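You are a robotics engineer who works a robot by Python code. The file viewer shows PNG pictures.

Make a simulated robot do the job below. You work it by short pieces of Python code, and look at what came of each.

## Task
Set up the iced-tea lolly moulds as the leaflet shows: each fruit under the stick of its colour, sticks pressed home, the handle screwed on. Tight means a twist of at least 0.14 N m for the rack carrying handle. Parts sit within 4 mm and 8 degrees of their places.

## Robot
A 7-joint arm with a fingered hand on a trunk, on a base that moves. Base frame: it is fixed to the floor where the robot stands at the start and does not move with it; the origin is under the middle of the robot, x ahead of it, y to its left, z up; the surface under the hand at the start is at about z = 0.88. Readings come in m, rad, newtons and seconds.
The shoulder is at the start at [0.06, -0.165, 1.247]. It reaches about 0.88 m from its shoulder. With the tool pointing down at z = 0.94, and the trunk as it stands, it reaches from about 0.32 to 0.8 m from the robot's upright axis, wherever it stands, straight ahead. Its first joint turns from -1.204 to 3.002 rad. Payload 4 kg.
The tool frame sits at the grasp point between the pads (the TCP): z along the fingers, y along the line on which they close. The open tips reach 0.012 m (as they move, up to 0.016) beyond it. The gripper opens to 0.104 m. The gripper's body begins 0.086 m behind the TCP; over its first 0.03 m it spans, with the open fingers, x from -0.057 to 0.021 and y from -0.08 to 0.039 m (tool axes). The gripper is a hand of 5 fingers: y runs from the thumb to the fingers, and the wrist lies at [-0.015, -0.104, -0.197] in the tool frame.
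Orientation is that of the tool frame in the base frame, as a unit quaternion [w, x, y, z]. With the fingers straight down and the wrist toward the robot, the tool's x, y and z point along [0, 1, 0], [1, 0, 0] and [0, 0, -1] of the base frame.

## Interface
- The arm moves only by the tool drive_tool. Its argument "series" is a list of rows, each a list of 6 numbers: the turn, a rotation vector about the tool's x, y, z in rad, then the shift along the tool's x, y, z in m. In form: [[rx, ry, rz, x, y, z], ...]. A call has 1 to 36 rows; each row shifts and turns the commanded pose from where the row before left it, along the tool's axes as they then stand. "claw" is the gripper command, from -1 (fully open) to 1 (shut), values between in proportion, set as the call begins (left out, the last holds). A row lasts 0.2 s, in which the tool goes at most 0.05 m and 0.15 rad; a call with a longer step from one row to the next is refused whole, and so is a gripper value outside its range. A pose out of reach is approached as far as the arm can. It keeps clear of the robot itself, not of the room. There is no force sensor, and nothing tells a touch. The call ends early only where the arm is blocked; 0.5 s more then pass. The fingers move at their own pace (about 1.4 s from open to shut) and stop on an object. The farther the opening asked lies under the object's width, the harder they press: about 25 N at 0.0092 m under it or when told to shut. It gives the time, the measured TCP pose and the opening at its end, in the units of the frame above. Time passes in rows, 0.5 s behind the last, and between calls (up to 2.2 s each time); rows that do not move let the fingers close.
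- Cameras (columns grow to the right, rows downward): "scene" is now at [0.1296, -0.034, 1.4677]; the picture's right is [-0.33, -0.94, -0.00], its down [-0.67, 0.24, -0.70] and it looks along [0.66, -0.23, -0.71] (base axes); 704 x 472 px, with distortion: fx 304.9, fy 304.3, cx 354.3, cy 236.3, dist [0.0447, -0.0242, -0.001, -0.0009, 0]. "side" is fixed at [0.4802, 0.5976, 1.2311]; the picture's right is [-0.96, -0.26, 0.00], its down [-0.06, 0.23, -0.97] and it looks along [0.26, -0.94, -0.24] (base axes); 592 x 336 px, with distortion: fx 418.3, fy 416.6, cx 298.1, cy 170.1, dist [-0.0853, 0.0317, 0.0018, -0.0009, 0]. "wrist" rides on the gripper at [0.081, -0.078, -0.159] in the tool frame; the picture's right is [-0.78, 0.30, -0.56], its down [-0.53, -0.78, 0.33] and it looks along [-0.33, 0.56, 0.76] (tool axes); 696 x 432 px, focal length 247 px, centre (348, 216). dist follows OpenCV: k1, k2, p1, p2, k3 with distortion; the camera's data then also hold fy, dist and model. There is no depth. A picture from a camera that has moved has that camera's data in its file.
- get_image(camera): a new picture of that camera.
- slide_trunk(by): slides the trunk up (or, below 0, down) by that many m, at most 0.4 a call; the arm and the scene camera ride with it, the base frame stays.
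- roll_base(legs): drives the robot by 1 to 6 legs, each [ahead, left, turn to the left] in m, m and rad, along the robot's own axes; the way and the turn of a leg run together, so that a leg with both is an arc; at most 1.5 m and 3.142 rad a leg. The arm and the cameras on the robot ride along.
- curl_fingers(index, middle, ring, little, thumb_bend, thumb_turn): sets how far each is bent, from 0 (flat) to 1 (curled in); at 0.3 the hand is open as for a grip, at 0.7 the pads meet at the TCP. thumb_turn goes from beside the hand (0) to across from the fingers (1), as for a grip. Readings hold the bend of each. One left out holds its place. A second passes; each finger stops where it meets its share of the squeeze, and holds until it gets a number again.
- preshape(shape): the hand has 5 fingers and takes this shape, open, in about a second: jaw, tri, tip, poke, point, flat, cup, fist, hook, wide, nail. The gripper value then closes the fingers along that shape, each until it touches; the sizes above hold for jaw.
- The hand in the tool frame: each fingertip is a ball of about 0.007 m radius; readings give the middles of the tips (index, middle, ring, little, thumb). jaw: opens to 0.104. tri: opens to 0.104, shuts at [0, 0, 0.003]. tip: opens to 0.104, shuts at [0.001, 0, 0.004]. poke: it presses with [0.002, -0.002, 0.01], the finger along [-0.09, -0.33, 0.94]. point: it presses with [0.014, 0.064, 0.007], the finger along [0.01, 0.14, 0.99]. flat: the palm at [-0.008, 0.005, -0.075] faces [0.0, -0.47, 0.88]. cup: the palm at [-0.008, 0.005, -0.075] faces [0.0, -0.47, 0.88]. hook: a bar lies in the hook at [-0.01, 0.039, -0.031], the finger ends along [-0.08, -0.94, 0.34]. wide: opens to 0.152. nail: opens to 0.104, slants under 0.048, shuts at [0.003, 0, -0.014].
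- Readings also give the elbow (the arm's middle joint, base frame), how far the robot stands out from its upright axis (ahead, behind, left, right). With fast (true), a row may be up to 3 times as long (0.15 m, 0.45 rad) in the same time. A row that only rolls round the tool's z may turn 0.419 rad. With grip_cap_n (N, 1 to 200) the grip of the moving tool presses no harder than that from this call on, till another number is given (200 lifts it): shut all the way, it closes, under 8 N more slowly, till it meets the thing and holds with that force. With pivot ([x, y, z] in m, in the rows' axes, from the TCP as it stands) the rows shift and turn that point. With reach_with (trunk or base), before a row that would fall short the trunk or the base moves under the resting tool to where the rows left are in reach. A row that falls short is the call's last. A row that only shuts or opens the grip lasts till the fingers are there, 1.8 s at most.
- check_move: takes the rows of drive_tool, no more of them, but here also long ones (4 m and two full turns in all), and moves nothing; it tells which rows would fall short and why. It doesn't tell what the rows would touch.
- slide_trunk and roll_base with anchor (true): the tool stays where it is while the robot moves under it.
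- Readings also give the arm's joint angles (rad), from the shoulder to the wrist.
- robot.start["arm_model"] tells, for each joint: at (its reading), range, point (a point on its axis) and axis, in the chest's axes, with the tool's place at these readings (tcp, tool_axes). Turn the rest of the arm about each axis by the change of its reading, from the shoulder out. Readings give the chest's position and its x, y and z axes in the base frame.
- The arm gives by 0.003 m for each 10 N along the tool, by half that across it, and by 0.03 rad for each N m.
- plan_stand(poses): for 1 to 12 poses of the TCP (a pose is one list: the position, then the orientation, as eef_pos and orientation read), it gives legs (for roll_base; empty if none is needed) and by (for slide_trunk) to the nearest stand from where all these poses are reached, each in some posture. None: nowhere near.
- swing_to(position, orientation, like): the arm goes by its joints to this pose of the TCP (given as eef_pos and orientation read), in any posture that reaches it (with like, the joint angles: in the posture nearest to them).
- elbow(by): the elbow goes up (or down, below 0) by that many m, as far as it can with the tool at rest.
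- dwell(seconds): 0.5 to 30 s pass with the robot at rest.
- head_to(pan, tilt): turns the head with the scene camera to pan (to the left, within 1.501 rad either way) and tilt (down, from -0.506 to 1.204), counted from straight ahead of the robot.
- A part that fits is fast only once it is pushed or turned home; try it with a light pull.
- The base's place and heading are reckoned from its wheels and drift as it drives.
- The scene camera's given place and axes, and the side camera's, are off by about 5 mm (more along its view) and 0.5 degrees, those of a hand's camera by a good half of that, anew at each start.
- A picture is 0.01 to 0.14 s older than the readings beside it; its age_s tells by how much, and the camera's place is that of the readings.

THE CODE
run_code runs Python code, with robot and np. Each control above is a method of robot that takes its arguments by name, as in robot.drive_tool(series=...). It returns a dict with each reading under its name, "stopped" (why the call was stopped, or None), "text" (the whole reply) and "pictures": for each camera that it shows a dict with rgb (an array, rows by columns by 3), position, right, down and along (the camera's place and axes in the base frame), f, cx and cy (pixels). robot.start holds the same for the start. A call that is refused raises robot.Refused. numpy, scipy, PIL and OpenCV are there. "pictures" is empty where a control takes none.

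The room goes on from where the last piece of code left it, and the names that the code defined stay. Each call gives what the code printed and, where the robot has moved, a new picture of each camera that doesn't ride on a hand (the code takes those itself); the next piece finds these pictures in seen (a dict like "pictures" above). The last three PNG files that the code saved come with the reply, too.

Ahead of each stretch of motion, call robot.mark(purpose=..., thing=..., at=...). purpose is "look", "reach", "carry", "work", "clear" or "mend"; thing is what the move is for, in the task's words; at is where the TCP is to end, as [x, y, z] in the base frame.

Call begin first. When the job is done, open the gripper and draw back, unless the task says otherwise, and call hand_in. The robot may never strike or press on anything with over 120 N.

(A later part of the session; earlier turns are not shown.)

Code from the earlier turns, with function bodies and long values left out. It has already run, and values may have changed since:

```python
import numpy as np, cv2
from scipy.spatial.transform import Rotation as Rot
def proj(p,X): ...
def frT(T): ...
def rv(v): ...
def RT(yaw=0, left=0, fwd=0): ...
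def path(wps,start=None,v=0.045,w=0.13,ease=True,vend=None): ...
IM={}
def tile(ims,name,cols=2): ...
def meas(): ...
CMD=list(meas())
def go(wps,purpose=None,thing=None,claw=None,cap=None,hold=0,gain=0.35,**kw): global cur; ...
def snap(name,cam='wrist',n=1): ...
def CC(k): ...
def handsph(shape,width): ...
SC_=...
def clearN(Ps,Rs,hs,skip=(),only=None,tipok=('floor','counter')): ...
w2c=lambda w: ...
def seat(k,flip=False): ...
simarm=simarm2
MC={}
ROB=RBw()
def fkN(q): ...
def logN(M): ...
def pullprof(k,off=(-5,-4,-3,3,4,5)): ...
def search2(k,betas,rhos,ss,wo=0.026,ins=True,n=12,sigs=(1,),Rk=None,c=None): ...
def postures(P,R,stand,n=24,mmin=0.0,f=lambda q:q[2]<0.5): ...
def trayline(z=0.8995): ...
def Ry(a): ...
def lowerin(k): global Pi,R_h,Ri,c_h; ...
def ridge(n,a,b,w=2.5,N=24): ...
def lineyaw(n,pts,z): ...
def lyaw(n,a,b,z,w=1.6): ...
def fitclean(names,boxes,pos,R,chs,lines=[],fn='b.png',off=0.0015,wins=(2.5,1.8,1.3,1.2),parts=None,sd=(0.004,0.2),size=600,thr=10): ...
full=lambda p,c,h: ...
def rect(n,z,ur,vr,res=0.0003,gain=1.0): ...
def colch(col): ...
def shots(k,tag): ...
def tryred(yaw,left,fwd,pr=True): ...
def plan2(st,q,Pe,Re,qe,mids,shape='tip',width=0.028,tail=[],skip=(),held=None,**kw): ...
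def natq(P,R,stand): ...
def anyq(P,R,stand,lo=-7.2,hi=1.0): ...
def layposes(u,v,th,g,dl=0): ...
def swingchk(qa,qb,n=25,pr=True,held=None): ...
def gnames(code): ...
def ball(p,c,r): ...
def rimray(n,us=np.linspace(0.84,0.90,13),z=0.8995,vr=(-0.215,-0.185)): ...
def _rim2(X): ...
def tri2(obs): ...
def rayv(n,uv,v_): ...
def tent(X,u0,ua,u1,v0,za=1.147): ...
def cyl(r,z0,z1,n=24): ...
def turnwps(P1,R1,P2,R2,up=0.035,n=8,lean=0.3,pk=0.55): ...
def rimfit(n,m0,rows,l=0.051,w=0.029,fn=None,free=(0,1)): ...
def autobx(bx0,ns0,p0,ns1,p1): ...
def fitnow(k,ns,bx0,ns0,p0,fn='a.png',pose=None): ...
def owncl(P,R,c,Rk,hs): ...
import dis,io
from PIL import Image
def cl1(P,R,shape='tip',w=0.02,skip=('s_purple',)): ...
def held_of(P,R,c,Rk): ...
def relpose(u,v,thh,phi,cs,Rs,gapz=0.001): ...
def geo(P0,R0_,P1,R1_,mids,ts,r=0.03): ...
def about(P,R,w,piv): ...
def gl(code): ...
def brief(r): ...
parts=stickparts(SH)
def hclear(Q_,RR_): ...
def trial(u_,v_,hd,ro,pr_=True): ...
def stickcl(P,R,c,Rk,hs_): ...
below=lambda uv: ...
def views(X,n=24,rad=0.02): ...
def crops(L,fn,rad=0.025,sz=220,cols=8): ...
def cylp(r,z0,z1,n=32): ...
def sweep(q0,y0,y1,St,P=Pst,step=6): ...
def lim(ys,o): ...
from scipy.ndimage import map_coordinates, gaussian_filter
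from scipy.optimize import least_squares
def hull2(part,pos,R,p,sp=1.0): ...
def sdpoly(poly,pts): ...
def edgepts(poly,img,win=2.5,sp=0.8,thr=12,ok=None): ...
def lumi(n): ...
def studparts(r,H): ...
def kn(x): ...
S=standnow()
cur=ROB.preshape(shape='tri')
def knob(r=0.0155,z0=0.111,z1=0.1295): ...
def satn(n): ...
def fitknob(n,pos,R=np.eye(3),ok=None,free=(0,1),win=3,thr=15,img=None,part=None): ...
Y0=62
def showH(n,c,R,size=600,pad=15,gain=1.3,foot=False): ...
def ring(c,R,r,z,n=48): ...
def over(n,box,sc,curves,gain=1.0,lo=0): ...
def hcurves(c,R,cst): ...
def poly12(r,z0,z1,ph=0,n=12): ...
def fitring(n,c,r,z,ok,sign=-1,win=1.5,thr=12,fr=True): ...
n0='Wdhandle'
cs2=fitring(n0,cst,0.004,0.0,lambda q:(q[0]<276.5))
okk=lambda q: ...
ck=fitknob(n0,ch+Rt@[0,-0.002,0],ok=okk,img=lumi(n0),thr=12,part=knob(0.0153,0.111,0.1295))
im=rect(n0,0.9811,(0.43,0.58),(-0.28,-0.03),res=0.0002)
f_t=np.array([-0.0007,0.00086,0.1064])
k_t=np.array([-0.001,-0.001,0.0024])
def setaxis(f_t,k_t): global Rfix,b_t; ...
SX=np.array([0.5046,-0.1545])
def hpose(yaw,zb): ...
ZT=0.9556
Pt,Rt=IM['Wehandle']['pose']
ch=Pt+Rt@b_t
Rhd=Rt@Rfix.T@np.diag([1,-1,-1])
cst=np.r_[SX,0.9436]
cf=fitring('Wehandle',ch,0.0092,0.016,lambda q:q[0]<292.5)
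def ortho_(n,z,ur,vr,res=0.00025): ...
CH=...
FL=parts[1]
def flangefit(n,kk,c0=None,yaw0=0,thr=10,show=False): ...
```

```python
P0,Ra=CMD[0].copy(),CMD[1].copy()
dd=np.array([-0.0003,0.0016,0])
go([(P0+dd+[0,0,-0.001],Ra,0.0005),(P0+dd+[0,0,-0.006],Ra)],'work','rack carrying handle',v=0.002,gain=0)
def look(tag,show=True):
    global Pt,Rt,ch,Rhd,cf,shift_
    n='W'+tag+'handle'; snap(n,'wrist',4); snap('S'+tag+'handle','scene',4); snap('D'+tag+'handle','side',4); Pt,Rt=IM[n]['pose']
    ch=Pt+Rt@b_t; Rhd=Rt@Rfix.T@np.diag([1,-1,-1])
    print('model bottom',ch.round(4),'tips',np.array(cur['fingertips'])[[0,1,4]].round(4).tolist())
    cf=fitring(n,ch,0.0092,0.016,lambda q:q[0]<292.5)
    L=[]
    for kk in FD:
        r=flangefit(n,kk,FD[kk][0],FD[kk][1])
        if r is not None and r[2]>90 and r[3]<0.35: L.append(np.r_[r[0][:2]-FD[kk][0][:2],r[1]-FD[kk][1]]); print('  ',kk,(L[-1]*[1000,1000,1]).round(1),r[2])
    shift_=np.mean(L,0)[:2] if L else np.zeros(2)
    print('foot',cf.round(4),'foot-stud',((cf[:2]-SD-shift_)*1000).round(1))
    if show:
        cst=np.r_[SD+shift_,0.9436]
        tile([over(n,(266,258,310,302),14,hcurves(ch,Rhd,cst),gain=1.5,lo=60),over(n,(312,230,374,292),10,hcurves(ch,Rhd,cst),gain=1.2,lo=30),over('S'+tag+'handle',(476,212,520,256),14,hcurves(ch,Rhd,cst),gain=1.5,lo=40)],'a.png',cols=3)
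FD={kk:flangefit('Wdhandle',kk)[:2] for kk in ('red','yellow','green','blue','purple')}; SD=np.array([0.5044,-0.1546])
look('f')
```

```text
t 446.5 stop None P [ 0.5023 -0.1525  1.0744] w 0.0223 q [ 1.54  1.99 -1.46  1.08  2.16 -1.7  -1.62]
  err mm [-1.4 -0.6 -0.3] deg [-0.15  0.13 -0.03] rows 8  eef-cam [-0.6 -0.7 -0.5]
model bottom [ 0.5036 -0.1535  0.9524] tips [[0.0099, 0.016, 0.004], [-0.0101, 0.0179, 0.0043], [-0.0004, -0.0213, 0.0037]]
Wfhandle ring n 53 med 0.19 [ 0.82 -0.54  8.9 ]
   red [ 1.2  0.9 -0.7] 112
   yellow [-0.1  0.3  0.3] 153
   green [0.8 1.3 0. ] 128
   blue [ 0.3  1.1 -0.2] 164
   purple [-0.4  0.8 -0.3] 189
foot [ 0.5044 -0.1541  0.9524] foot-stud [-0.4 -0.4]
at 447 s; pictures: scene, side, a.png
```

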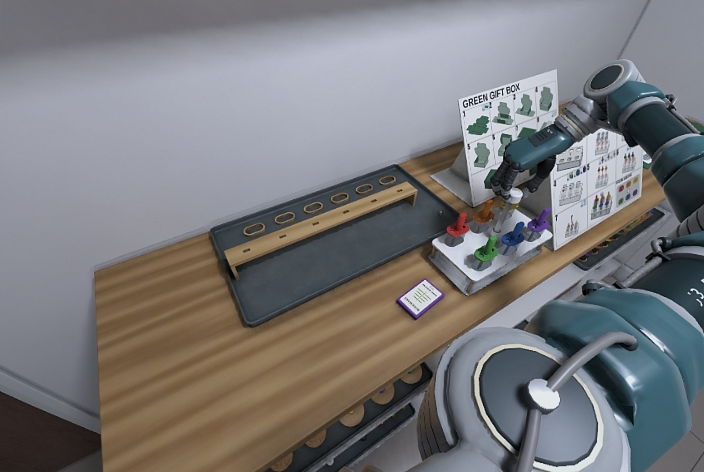

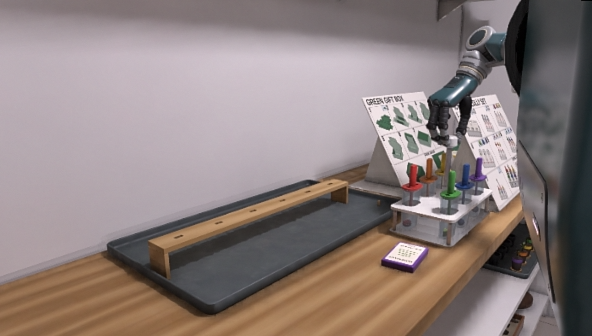

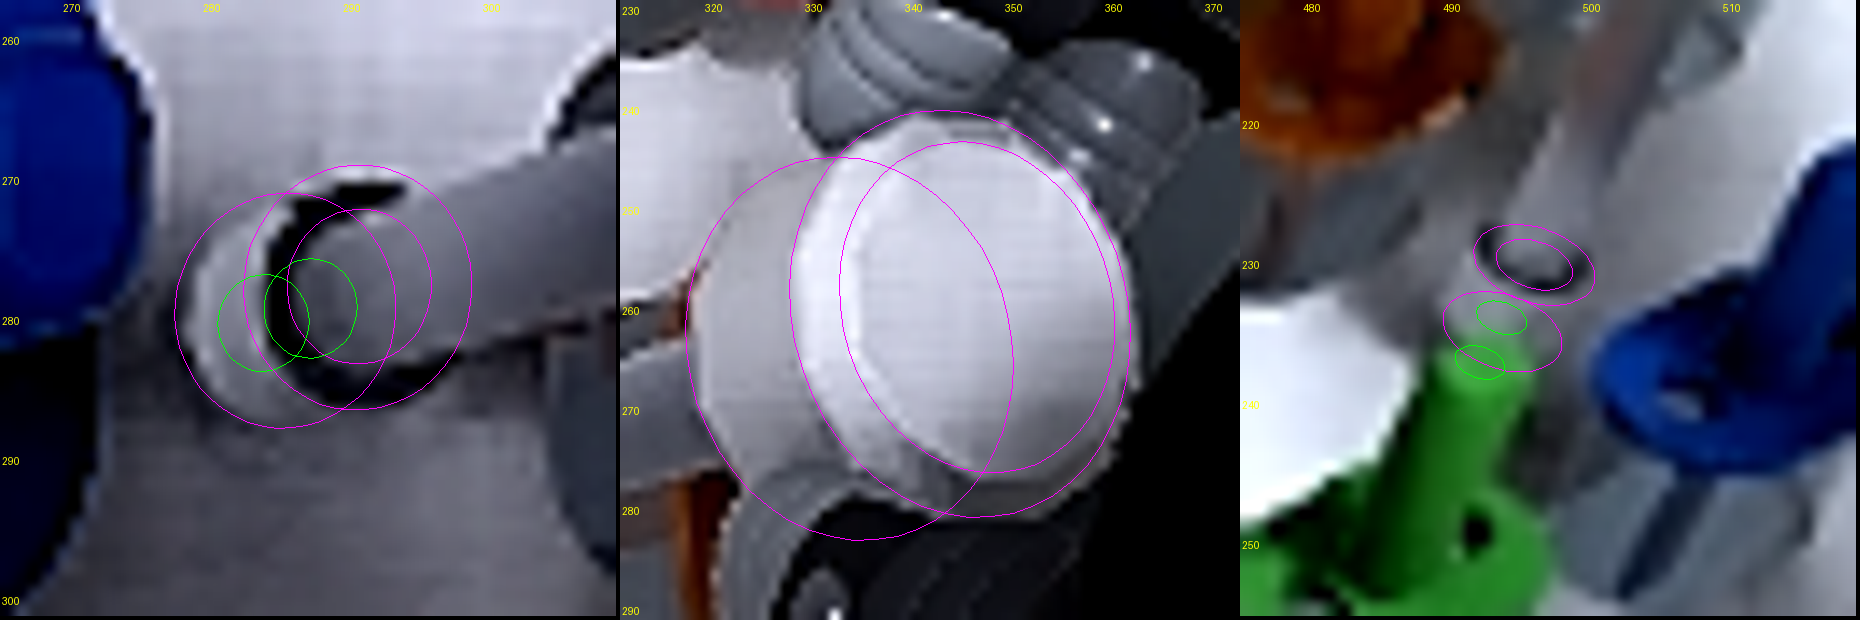

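```python
P0,Ra=CMD[0].copy(),CMD[1].copy()
go([(P0+[0.0004,0.0001,-0.0035],Ra)],'work','rack carrying handle',v=0.002,gain=0)
look('g')
def knobshift(n0,n1,box=(326,246,356,278)):
    x0,y0,x1,y1=box; A=lumi(n0); B=lumi(n1); yy,xx=np.mgrid[y0:y1,x0:x1]
    a=A[y0:y1,x0:x1]
    def f(x):
        b=map_coordinates(B,[yy+x[1],xx+x[0]],order=1); return (b*x[2]+x[3]-a).ravel()
    return least_squares(f,[0.1,0.1,1,0],diff_step=None).x[:2].round(2)
print(knobshift('Wehandle','Wfhandle'),knobshift('Wfhandle','Wghandle'))
```

```text
t 447.3 stop None P [ 0.504  -0.1526  1.0704] w 0.0223 q [ 1.55  1.99 -1.48  1.08  2.16 -1.69 -1.63]
  err mm [-0.3 -0.5 -0.9] deg [-0.18  0.03 -0.02] rows 2  eef-cam [-0.4 -1.3 -0.5]
model bottom [ 0.5047 -0.1534  0.9487] tips [[0.0099, 0.016, 0.004], [-0.0101, 0.0179, 0.0043], [-0.0004, -0.0213, 0.0037]]
Wghandle ring n 55 med 0.10 [ 0.1  -0.49  8.81]
   red [ 1.6  1.1 -1.3] 109
   yellow [0.6 0.6 0.6] 145
   green [ 1.3  1.5 -0.5] 132
   blue [ 0.9  1.2 -0.4] 163
   purple [ 0.3  1.1 -0.4] 191
foot [ 0.5048 -0.1539  0.9487] foot-stud [-0.6 -0.4]
[-0.09  0.  ] [ 0.03 -0.01]
at 447 s; pictures: scene, side, a.png
```

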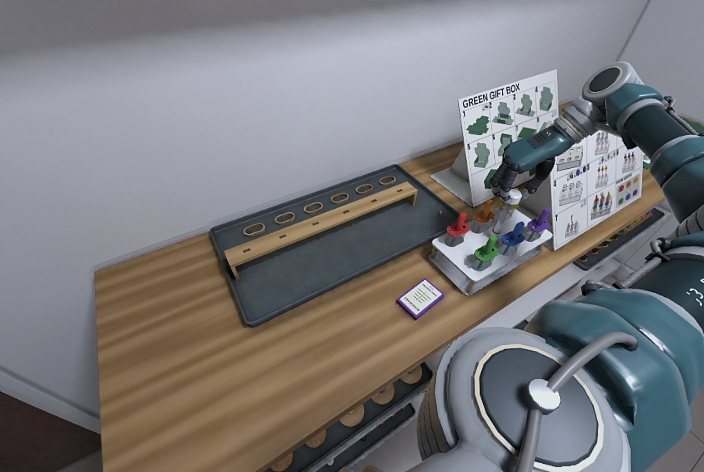

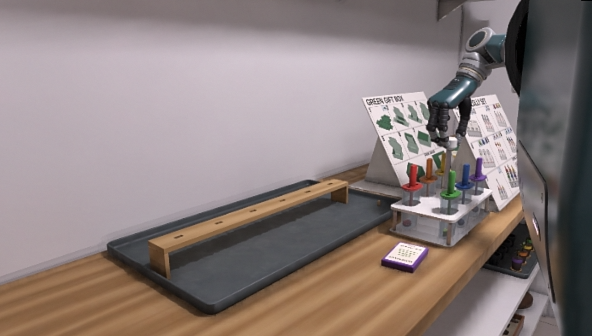

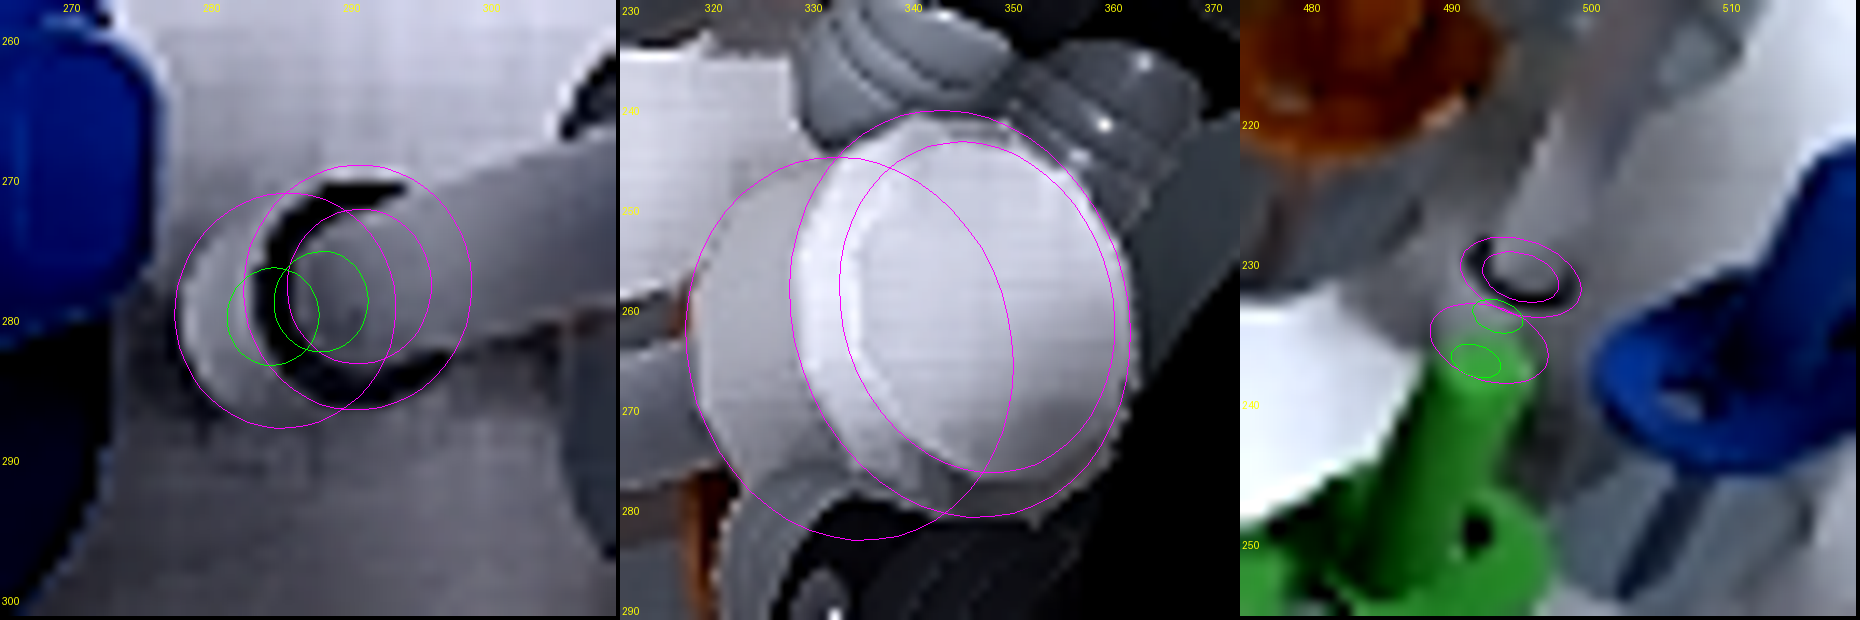

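```python
P0,Ra=CMD[0].copy(),CMD[1].copy()
go([(P0+[0.0002,0.0001,-0.003],Ra)],'work','rack carrying handle',v=0.002,gain=0)
look('h')
print(knobshift('Wghandle','Whhandle'))
```

```text
t 448.1 stop None P [ 0.5034 -0.1529  1.0701] w 0.0222 q [ 1.55  1.99 -1.48  1.08  2.17 -1.69 -1.63]
  err mm [-1.4 -1.2  0.5] deg [-0.06  0.01 -0.01] rows 2  eef-cam [ 0.2 -0.6  2.2]
model bottom [ 0.5043 -0.1536  0.9464] tips [[0.0099, 0.016, 0.004], [-0.0101, 0.0179, 0.0043], [0.0004, -0.0223, 0.0023]]
Whhandle ring n 53 med 0.11 [ 0.89 -0.31  8.98]
   red [ 1.4  0.9 -1.3] 103
   yellow [-0.   0.3  0.3] 151
   green [0.8 1.1 0.2] 132
   blue [ 0.6  1.  -0.8] 164
   purple [-0.1  0.8 -0.1] 191
foot [ 0.5052 -0.1539  0.9464] foot-stud [ 0.3 -0.1]
[-0.22  0.17]
at 448 s; pictures: scene, side, a.png
```

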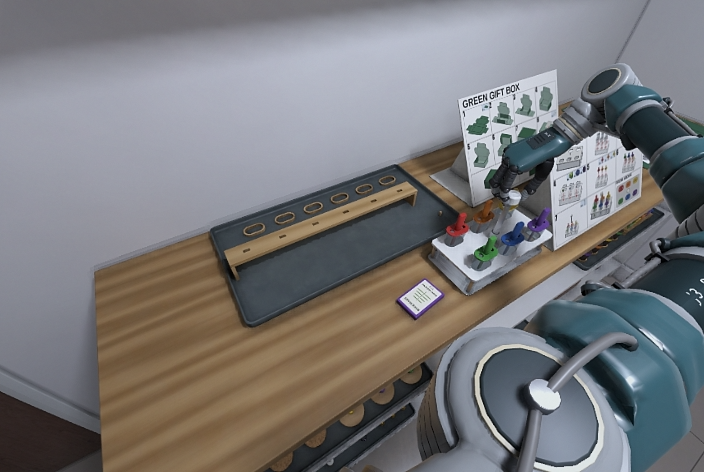

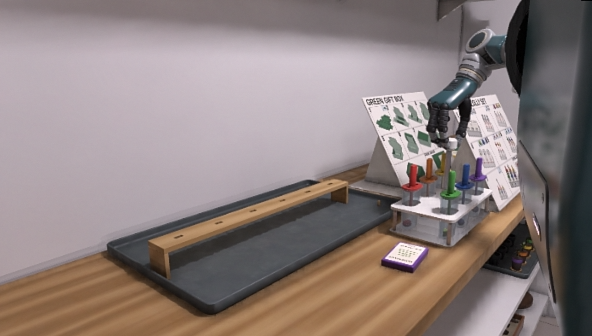

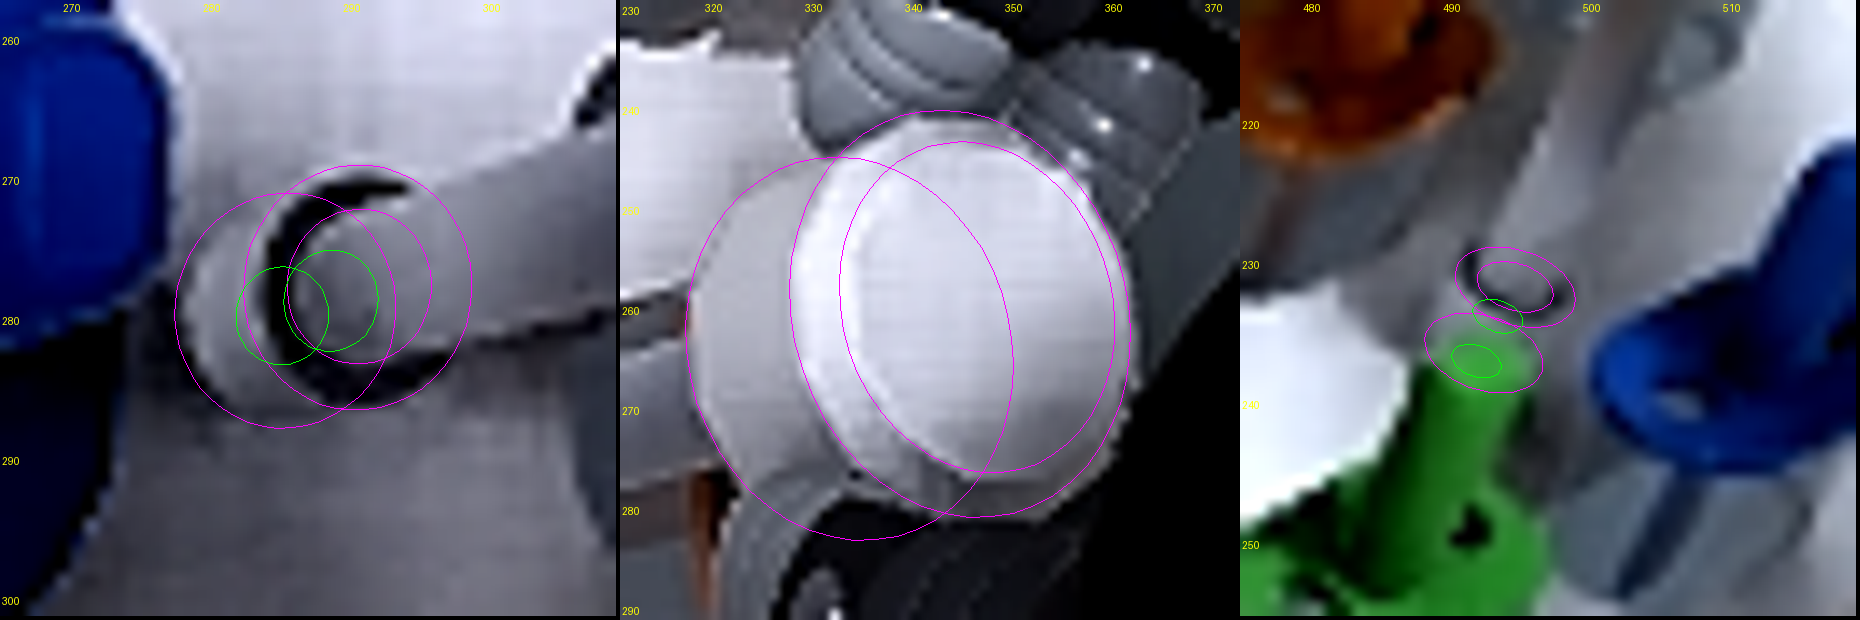

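```python
k_t=np.array([-0.0005,-0.001,0.0024])
KC=CMD[0]+CMD[1]@k_t; print('knob cmd',KC,'stud',SD+shift_)
Rbase=RT(Y0).T@CMD[1]; print(np.degrees(Rot.from_matrix(Rbase).as_rotvec()))
AX=np.array([0.5047,-0.1539]); zk=KC[2]
def kpose(yaw,z,ax=None):
    R=RT(yaw)@Rbase; return np.r_[AX if ax is None else ax,z]-R@k_t,R
def stroke(y0,y1,z0,z1,step=7.4,ease=True):
    n=int(np.ceil(abs(y1-y0)/step))+(1 if ease else 0)
    d=np.ones(n); 
    if ease: d[0]=0.5; d[-1]=0.5
    t=np.cumsum(d)/d.sum()
    return [kpose(y0+(y1-y0)*s,z0+(z1-z0)*s) for s in t]
def rowsof(poses,start):
    P,R=start; rows=[]
    for P2,R2 in poses:
        rows.append(np.r_[Rot.from_matrix(R.T@R2).as_rotvec(),R.T@(P2-P)]); P,R=P2,R2
    return np.array(rows)
ps=stroke(Y0,-38,zk,zk-0.0009)
rw=rowsof(ps,(CMD[0],CMD[1])); print(rw.round(4))
r2=np.array(path([kpose(Y0-7,zk)])[0]); print(r2.round(4), r2.sum(0).round(4))
print([ (i.opname,i.argrepr) for i in dis.get_instructions(type(ROB).drive_tool)][:60] if hasattr(type(ROB),'drive_tool') else type(ROB))
```

```text
knob cmd [ 0.5046 -0.1525  1.0661] stud [ 0.5049 -0.1538]
[ 1.0908 -0.1856  0.0106]
[[ 0.0002  0.0012  0.0623 -0.0008 -0.0012  0.0001]
 [ 0.0004  0.0024  0.1246 -0.0001  0.0001  0.0001]
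 [ 0.0004  0.0024  0.1246 -0.0001  0.0001  0.0001]
 [ 0.0004  0.0024  0.1246 -0.0001  0.0001  0.0001]
 [ 0.0004  0.0024  0.1246 -0.0001  0.0001  0.0001]
 [ 0.0004  0.0024  0.1246 -0.0001  0.0001  0.0001]
 [ 0.0004  0.0024  0.1246 -0.0001  0.0001  0.0001]
 [ 0.0004  0.0024  0.1246 -0.0001  0.0001  0.0001]
 [ 0.0004  0.0024  0.1246 -0.0001  0.0001  0.0001]
 [ 0.0004  0.0024  0.1246 -0.0001  0.0001  0.0001]
 [ 0.0004  0.0024  0.1246 -0.0001  0.0001  0.0001]
 [ 0.0004  0.0024  0.1246 -0.0001  0.0001  0.0001]
 [ 0.0004  0.0024  0.1246 -0.0001  0.0001  0.0001]
 [ 0.0004  0.0024  0.1246 -0.0001  0.0001  0.0001]
 [ 0.0002  0.0012  0.0623 -0.0001  0.      0.    ]]
[[ 0.0004  0.0023  0.1222 -0.0009 -0.0011  0.    ]] [ 0.0004  0.0023  0.1222 -0.0009 -0.0011  0.    ]
<class 'RBw'>
at 448 s; pictures: none, as the robot has not moved
```

```python
AX=np.array([0.5048,-0.1536])
def drive(poses,purpose,claw=None,cap=None,fast=False,extra=0,mark=True):
    global cur
    rows=rowsof(poses,(CMD[0],CMD[1])).tolist()+[[0]*6]*extra
    assert len(rows)<=36
    if mark: robot.mark(purpose=purpose,thing='rack carrying handle',at=frT(poses[-1][0]).tolist())
    a={}
    if claw is not None: a['claw']=float(claw)
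    if cap is not None: a['grip_cap_n']=float(cap)
    if fast: a['fast']=True
    cur=ROB.drive_tool(series=rows,**a); brief(cur)
    P,R=meas(); print('  err mm',((P-poses[-1][0])*1000).round(1),'deg',np.degrees(Rot.from_matrix(R@poses[-1][1].T).as_rotvec()).round(2),'tips',(np.array(cur['fingertips'])[[0,1,4]]*1000).round(1).tolist())
    if cur['stopped']: print(cur['text']); CMD[0],CMD[1]=P,R
    else: CMD[0],CMD[1]=poses[-1][0].copy(),poses[-1][1].copy()
ps=stroke(Y0,-38,zk,zk-0.0009)
drive(ps,'work',claw=1,cap=9); zk-=0.0009
look('i')
print(knobshift('Whhandle','Wihandle'))
tile([over(n,(312,230,374,292),12,[],gain=1.4,lo=30) for n in ('Whhandle','Wihandle')],'b.png')
```

```text
t 451.5 stop None P [ 0.5043 -0.1539  1.068 ] w 0.0235 q [ 1.07  2.36 -1.44  1.83  1.48 -0.71  0.63]
  err mm [-1.3  0.3  1. ] deg [ 0.01 -0.56  0.19] tips [[9.9, 16.0, 4.0], [-7.8, 18.3, 4.6], [1.2, -22.1, 3.2]]
model bottom [ 0.5043 -0.1538  0.9457] tips [[0.0099, 0.016, 0.004], [-0.0078, 0.0183, 0.0046], [0.0012, -0.0221, 0.0032]]
Wihandle ring n 21 med 0.14 [-1.38 -0.42  9.39]
   red [ 0.5  0.2 -1.2] 196
   green [ 0.   1.5 -0.3] 114
   blue [-1.1  1.1 -0.5] 156
foot [ 0.5029 -0.1542  0.9457] foot-stud [-1.3 -0.5]
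[-1.42 -0.5 ]
at 451 s; pictures: scene, side, a.png, b.png
```

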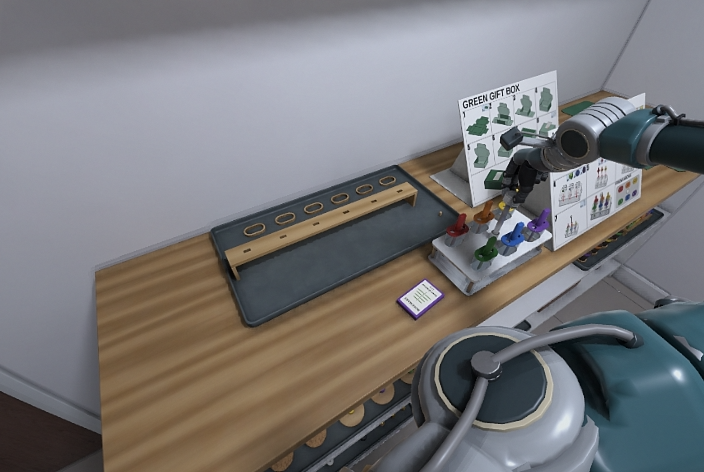

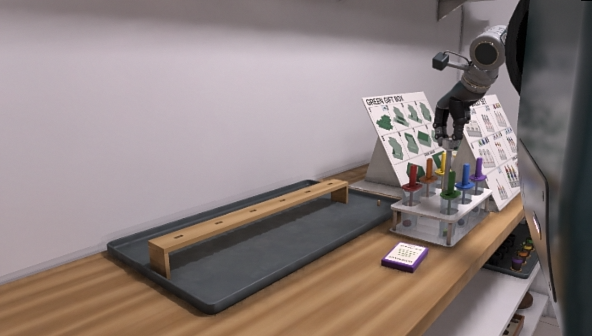

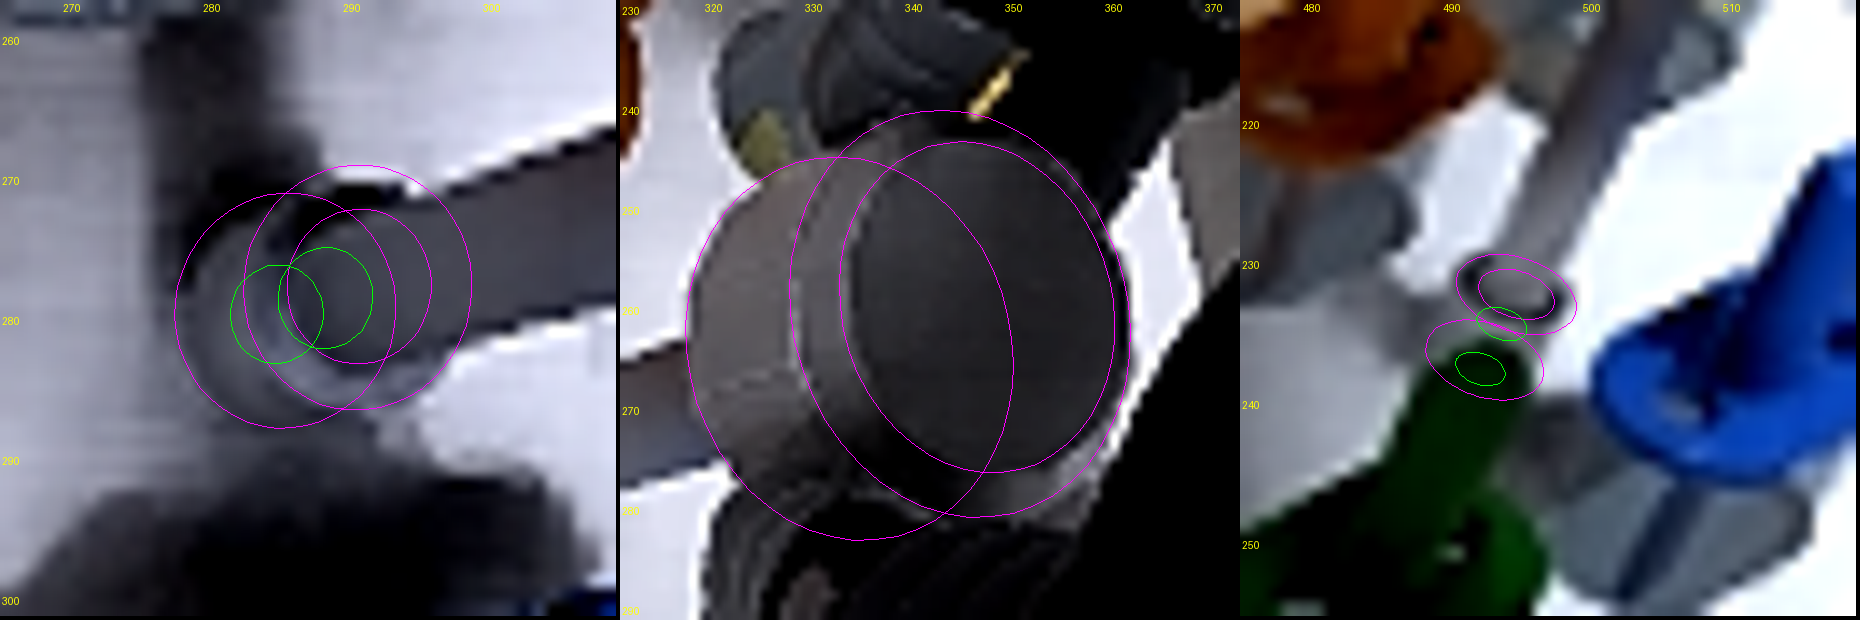

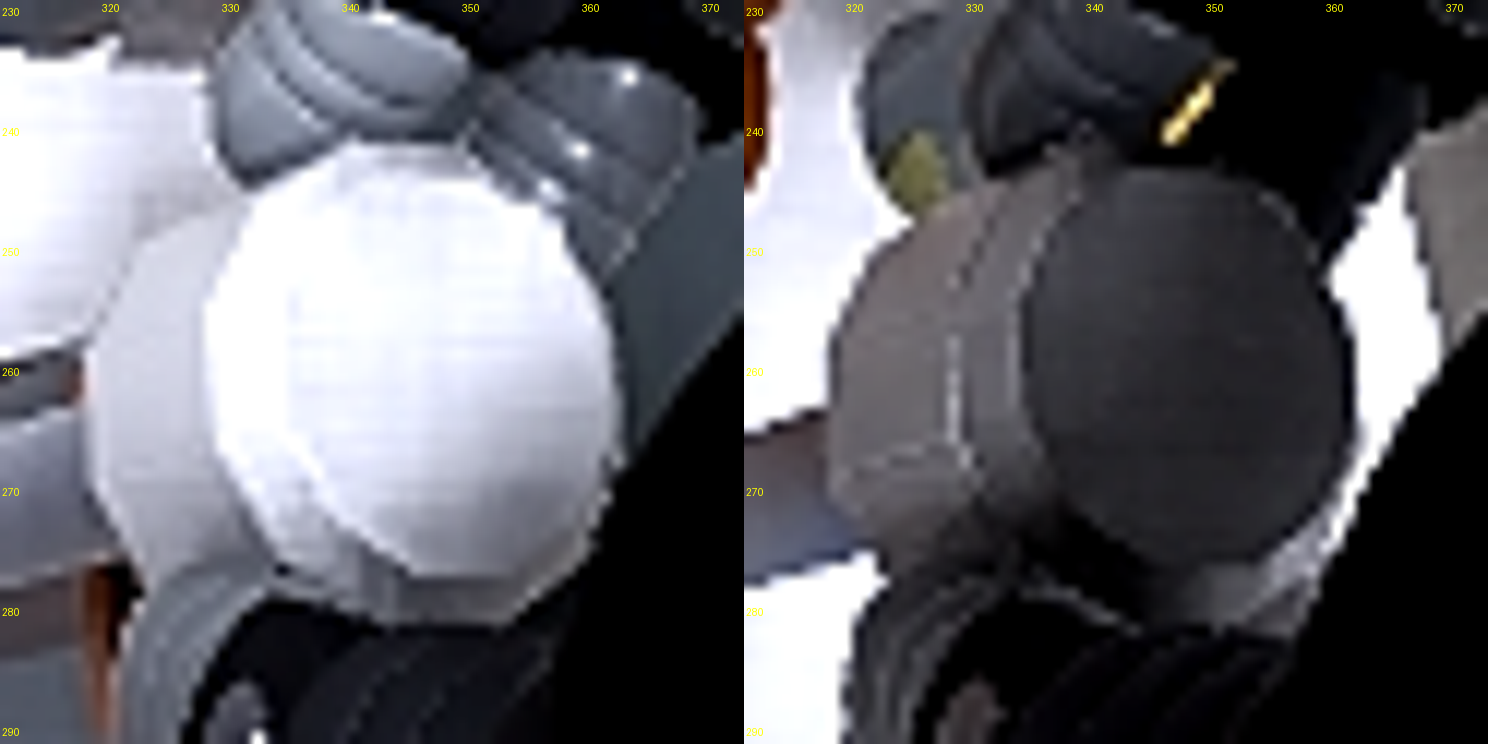

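```python
qn=np.array(cur['joint angles'])
ys,oo=sweep(qn,-38,-200,S,P=CMD[0],step=4); yl=lim(ys,oo); print(yl)
Y1=max(yl[0]+4,-160)
ps=stroke(-38,Y1,zk,zk-0.0007)
Q_=np.array([p[0] for p in ps]); RR_=np.array([p[1] for p in ps])
print({kk:round(1000*float(clearN(Q_,RR_,handsph('tri',0.05),only=[kk]).min())) for kk in SC_ if kk not in('floor','counter','wall','rings','legs','rim2','packet','handle')})
o=np.array(simarm(qn,Q_,RR_,S)); print(o[:,7:11].max(0).round(3),o[:,7:11].min(0).round(3))
drive(ps,'work'); zk-=0.0007
look('j')
tile([over(n,(312,230,374,292),12,[],gain=1.4,lo=10) for n in ('Wihandle','Wjhandle')],'b.png')
```

```text
(-145, array([ 0.82,  1.91, -1.08,  1.48,  1.41, -1.86,  2.42]))
{'rim': 172, 'bench': 236, 'rack': 111, 'cups': 78, 'leaflet': 101, 'gleaf': 183, 'shelf': 156, 's_yellow': 55, 's_red': 59, 's_orange': 32, 's_green': 59, 's_purple': 57, 's_blue': 31}
[0.    0.465 0.218 0.173] [0.    0.215 0.196 0.136]
t 454.8 stop None P [ 0.505  -0.1548  1.0694] w 0.0227 q [ 0.78  1.96 -1.07  1.54  1.43 -1.81  2.39]
  err mm [ 0.1 -0.6  1.9] deg [-0.18 -0.14 -0.25] tips [[8.1, 17.2, 4.0], [-9.1, 18.2, 5.2], [1.5, -21.0, 4.1]]
model bottom [ 0.5048 -0.1536  0.9455] tips [[0.0081, 0.0172, 0.004], [-0.0091, 0.0182, 0.0052], [0.0015, -0.021, 0.0041]]
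Wjhandle ring n 31 med 0.23 [-4.54  0.1  12.98]
   red [ 1.7  0.6 -2.5] 182
   yellow [-1.3  0.2 -0.6] 160
   purple [-1.8  1.6  1.6] 110
foot [ 0.5002 -0.1535  0.9455] foot-stud [-3.7  0.3]
at 455 s; pictures: scene, side, a.png, b.png
```

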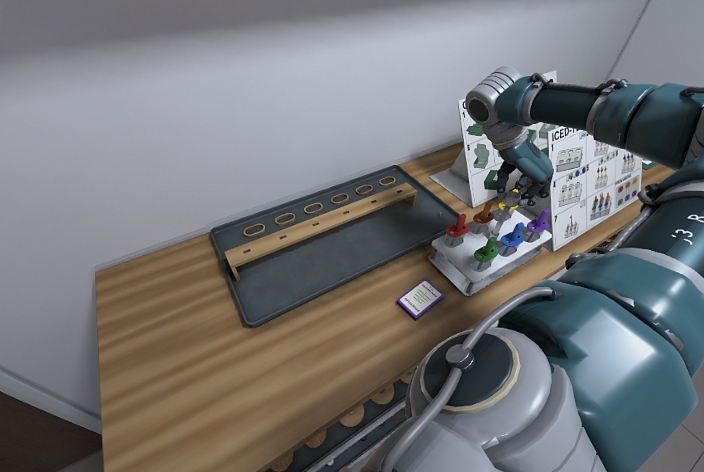

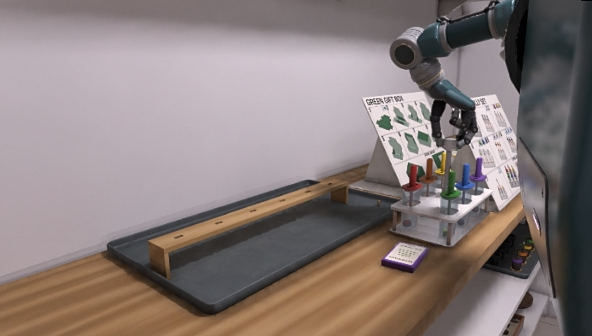

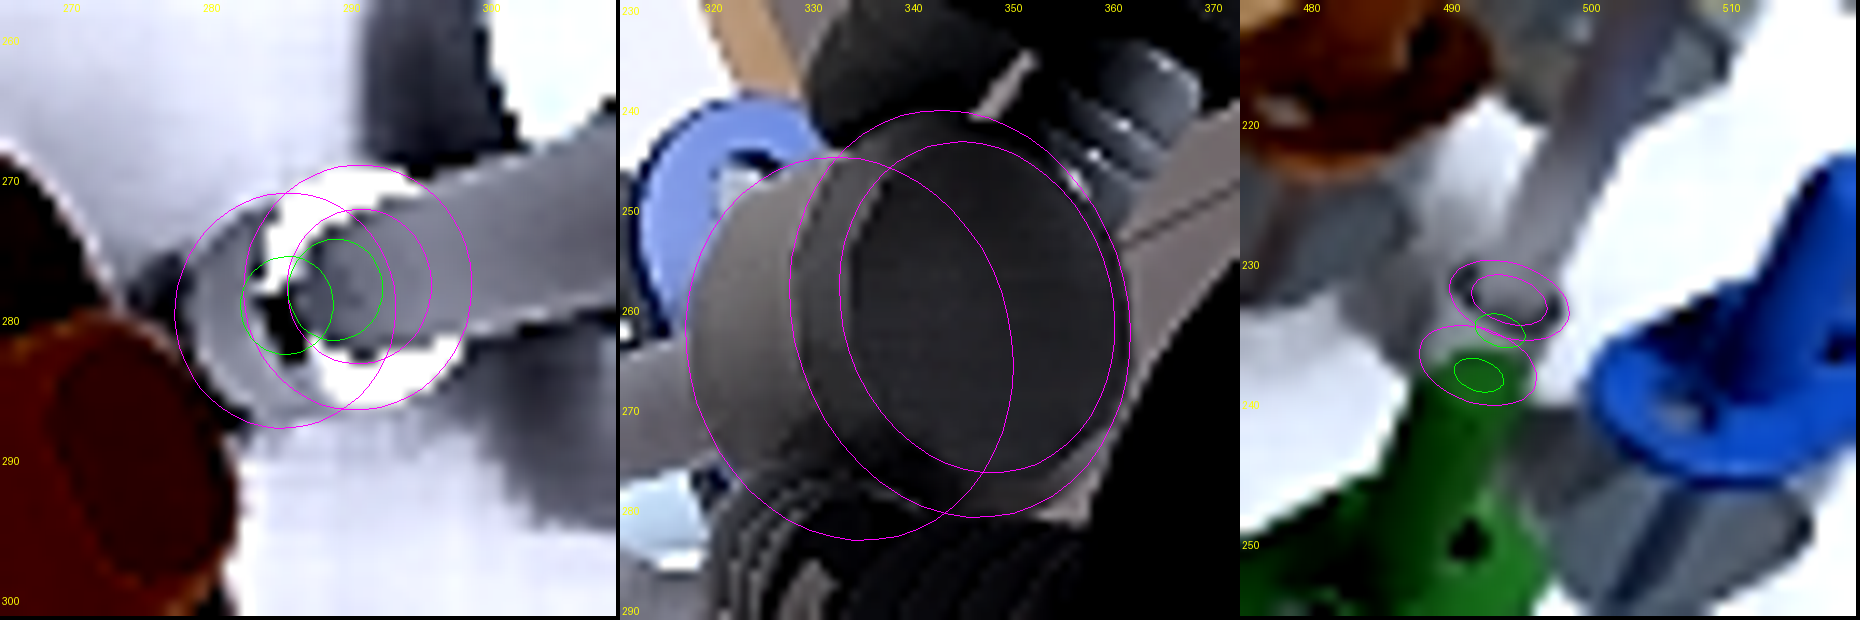

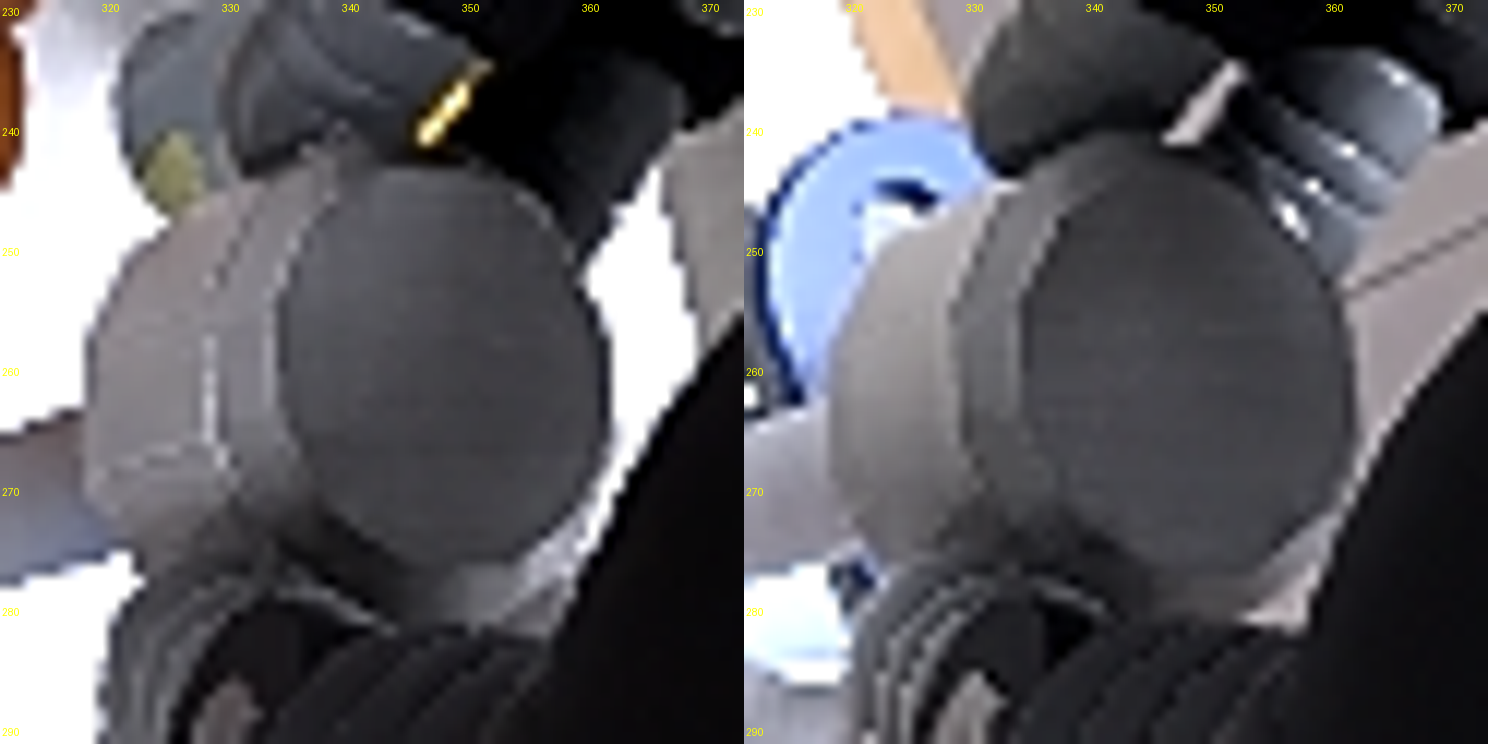

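```python
def imshift(n0,n1,box,ch_=None):
    x0,y0,x1,y1=box; A=gaussian_filter(IM[n0]['rgb'].astype(float),(0.6,0.6,0)); B=gaussian_filter(IM[n1]['rgb'].astype(float),(0.6,0.6,0)); yy,xx=np.mgrid[y0:y1,x0:x1]
    if ch_: A=ch_(A)[...,None]; B=ch_(B)[...,None]
    a=A[y0:y1,x0:x1]
    def f(x):
        b=np.stack([map_coordinates(B[...,i],[yy+x[1],xx+x[0]],order=3,prefilter=False) for i in range(B.shape[2])],-1); a2=np.stack([map_coordinates(A[...,i],[yy,xx],order=3,prefilter=False) for i in range(B.shape[2])],-1); return (b*x[2]+x[3]-a2).ravel()
    return least_squares(f,[0.05,0.05,1,0],loss='soft_l1',f_scale=5).x[:2].round(2)
BX={'red':((406,162,420,180),CH['red']),'purple':((472,154,484,172),CH['purple']),'green':((444,168,458,188),CH['green']),'blue':((459,160,472,180),CH['blue']),'cornerL':((386,218,400,236),None),'cornerF':((442,232,460,248),None),'packet':((380,244,428,272),None)}
def rackside(n1,n0='Ddhandle'):
    print(n1,{a:imshift(n0,n1,*b_).tolist() for a,b_ in BX.items()})
for t in 'ghij': rackside('D%shandle'%t)
tile([over('D%shandle'%t,(432,125,470,175),11,[],gain=1.2) for t in 'ghij'],'a.png',cols=4)
print(cur['trunk travel left (down, up)'],cur['chest position'])
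```

```text
Dghandle {'red': [-0.0, -0.01], 'purple': [0.01, 0.1], 'green': [0.03, 0.05], 'blue': [0.02, -0.04], 'cornerL': [0.01, 0.04], 'cornerF': [-0.02, 0.01], 'packet': [-0.0, 0.0]}
Dhhandle {'red': [-0.02, -0.01], 'purple': [0.02, 0.03], 'green': [-0.01, 0.04], 'blue': [0.01, -0.02], 'cornerL': [0.01, 0.04], 'cornerF': [-0.02, 0.0], 'packet': [-0.0, 0.0]}
Dihandle {'red': [-0.4, 0.38], 'purple': [-0.09, -0.07], 'green': [-0.77, 0.6], 'blue': [0.3, -0.09], 'cornerL': [0.12, 0.05], 'cornerF': [0.09, -0.17], 'packet': [-0.02, 0.03]}
Djhandle {'red': [-0.09, 0.16], 'purple': [-0.14, 0.07], 'green': [-0.24, -0.22], 'blue': [0.26, -0.07], 'cornerL': [-0.09, -0.12], 'cornerF': [0.17, -0.18], 'packet': [-0.45, 0.2]}
[-0.745, 0.165] [0.2984616891507381, 0.33776913240055667, 1.2496000000000003]
at 455 s; pictures: a.png
```

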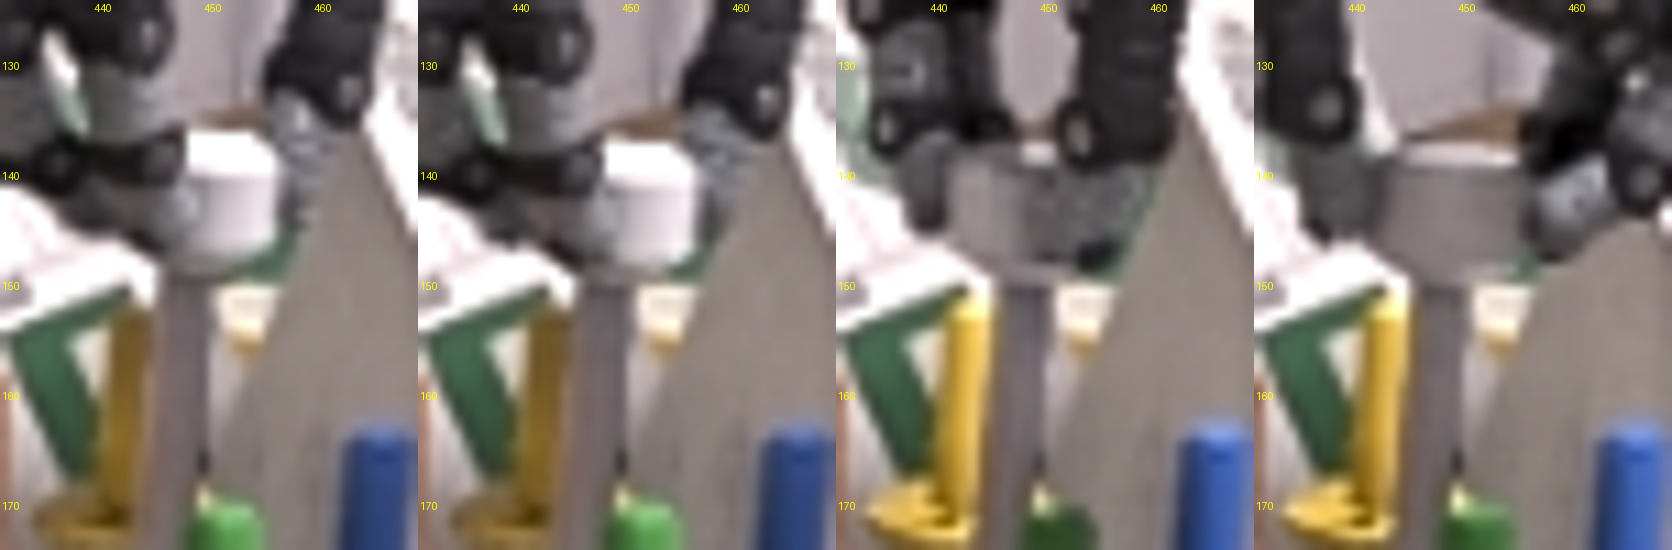

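```python
Rbase=np.eye(3); k_t=np.array([-0.0003,-0.0008,0.0024]); zk=1.0655; YS=64
def back(y0,y1,z,step=16):
    P,R=kpose(y0,z); Pm=np.r_[AX,P[2]]
    n=int(np.ceil((y1-y0-14)/step)); d=np.r_[0.5,np.ones(n-1),0.5]; t=np.cumsum(d)/d.sum()
    ya,yb=y0+6,y1-5
    return [(CMD[0].copy(),CMD[1].copy())]*2+[(Pm,RT(ya))]+[(Pm,RT(ya+(yb-ya)*s)) for s in t]+[kpose(y1,z)]
qn=np.array(cur['joint angles'])
ps=back(Y1,YS,zk); print(rowsof(ps,(CMD[0],CMD[1])).round(3))
ys,oo=sweep(qn,Y1,90,S,P=CMD[0],step=4); print(lim(ys,oo),np.abs(oo[:,5]).min())
```

```text
[[ 0.     0.     0.     0.     0.     0.   ]
 [ 0.     0.     0.     0.     0.     0.   ]
 [-0.019  0.002 -0.105 -0.001 -0.001 -0.001]
 [ 0.     0.    -0.141  0.     0.     0.   ]
 [ 0.     0.    -0.282  0.     0.     0.   ]
 [ 0.     0.    -0.282  0.     0.     0.   ]
 [ 0.     0.    -0.282  0.     0.     0.   ]
 [ 0.     0.    -0.282  0.     0.     0.   ]
 [ 0.     0.    -0.282  0.     0.     0.   ]
 [ 0.     0.    -0.282  0.     0.     0.   ]
 [ 0.     0.    -0.282  0.     0.     0.   ]
 [ 0.     0.    -0.282  0.     0.     0.   ]
 [ 0.     0.    -0.282  0.     0.     0.   ]
 [ 0.     0.    -0.282  0.     0.     0.   ]
 [ 0.     0.    -0.282  0.     0.     0.   ]
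 [ 0.     0.    -0.141  0.     0.     0.   ]
 [ 0.     0.    -0.087  0.     0.001  0.   ]]
(78, array([ 1.54,  1.85, -1.52,  0.87,  2.16, -1.87, -1.94])) 0.6283864686942784
at 455 s; pictures: none, as the robot has not moved
```

```python
YS=68
drive(back(Y1,YS,zk),'work',claw=w2c(0.05))
def look2(tag):
    n='W'+tag+'handle'; snap(n,'wrist',4); snap('S'+tag+'handle','scene',4); snap('D'+tag+'handle','side',8); return n
n=look2('k'); Pt,Rt=IM[n]['pose']
cst=np.r_[SD,0.9436]; chm=np.r_[SD,0.946]
tile([over(n,(266,258,310,302),14,hcurves(chm,np.eye(3),cst),gain=1.5,lo=60),over(n,(312,230,374,292),10,hcurves(chm,np.eye(3),cst),gain=1.2,lo=30),over('Dkhandle',(430,125,474,169),14,hcurves(chm,np.eye(3),cst),gain=1.1)],'a.png',cols=3)
rackside('Dkhandle')
```

```text
t 459.9 stop None P [ 0.5047 -0.1535  1.0681] w 0.0502 q [ 1.56  1.94 -1.49  1.01  2.17 -1.76 -1.74]
  err mm [-1.2 -0.4  0.5] deg [ 0.09 -0.32  0.07] tips [[8.7, 31.5, 4.0], [-8.6, 31.9, 3.3], [0.1, -33.2, 3.5]]
Dkhandle {'red': [-0.1, -0.04], 'purple': [0.0, 0.02], 'green': [-0.0, 0.05], 'blue': [-0.01, 0.11], 'cornerL': [0.06, 0.06], 'cornerF': [0.01, -0.01], 'packet': [-0.0, -0.0]}
at 460 s; pictures: scene, side, a.png
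```

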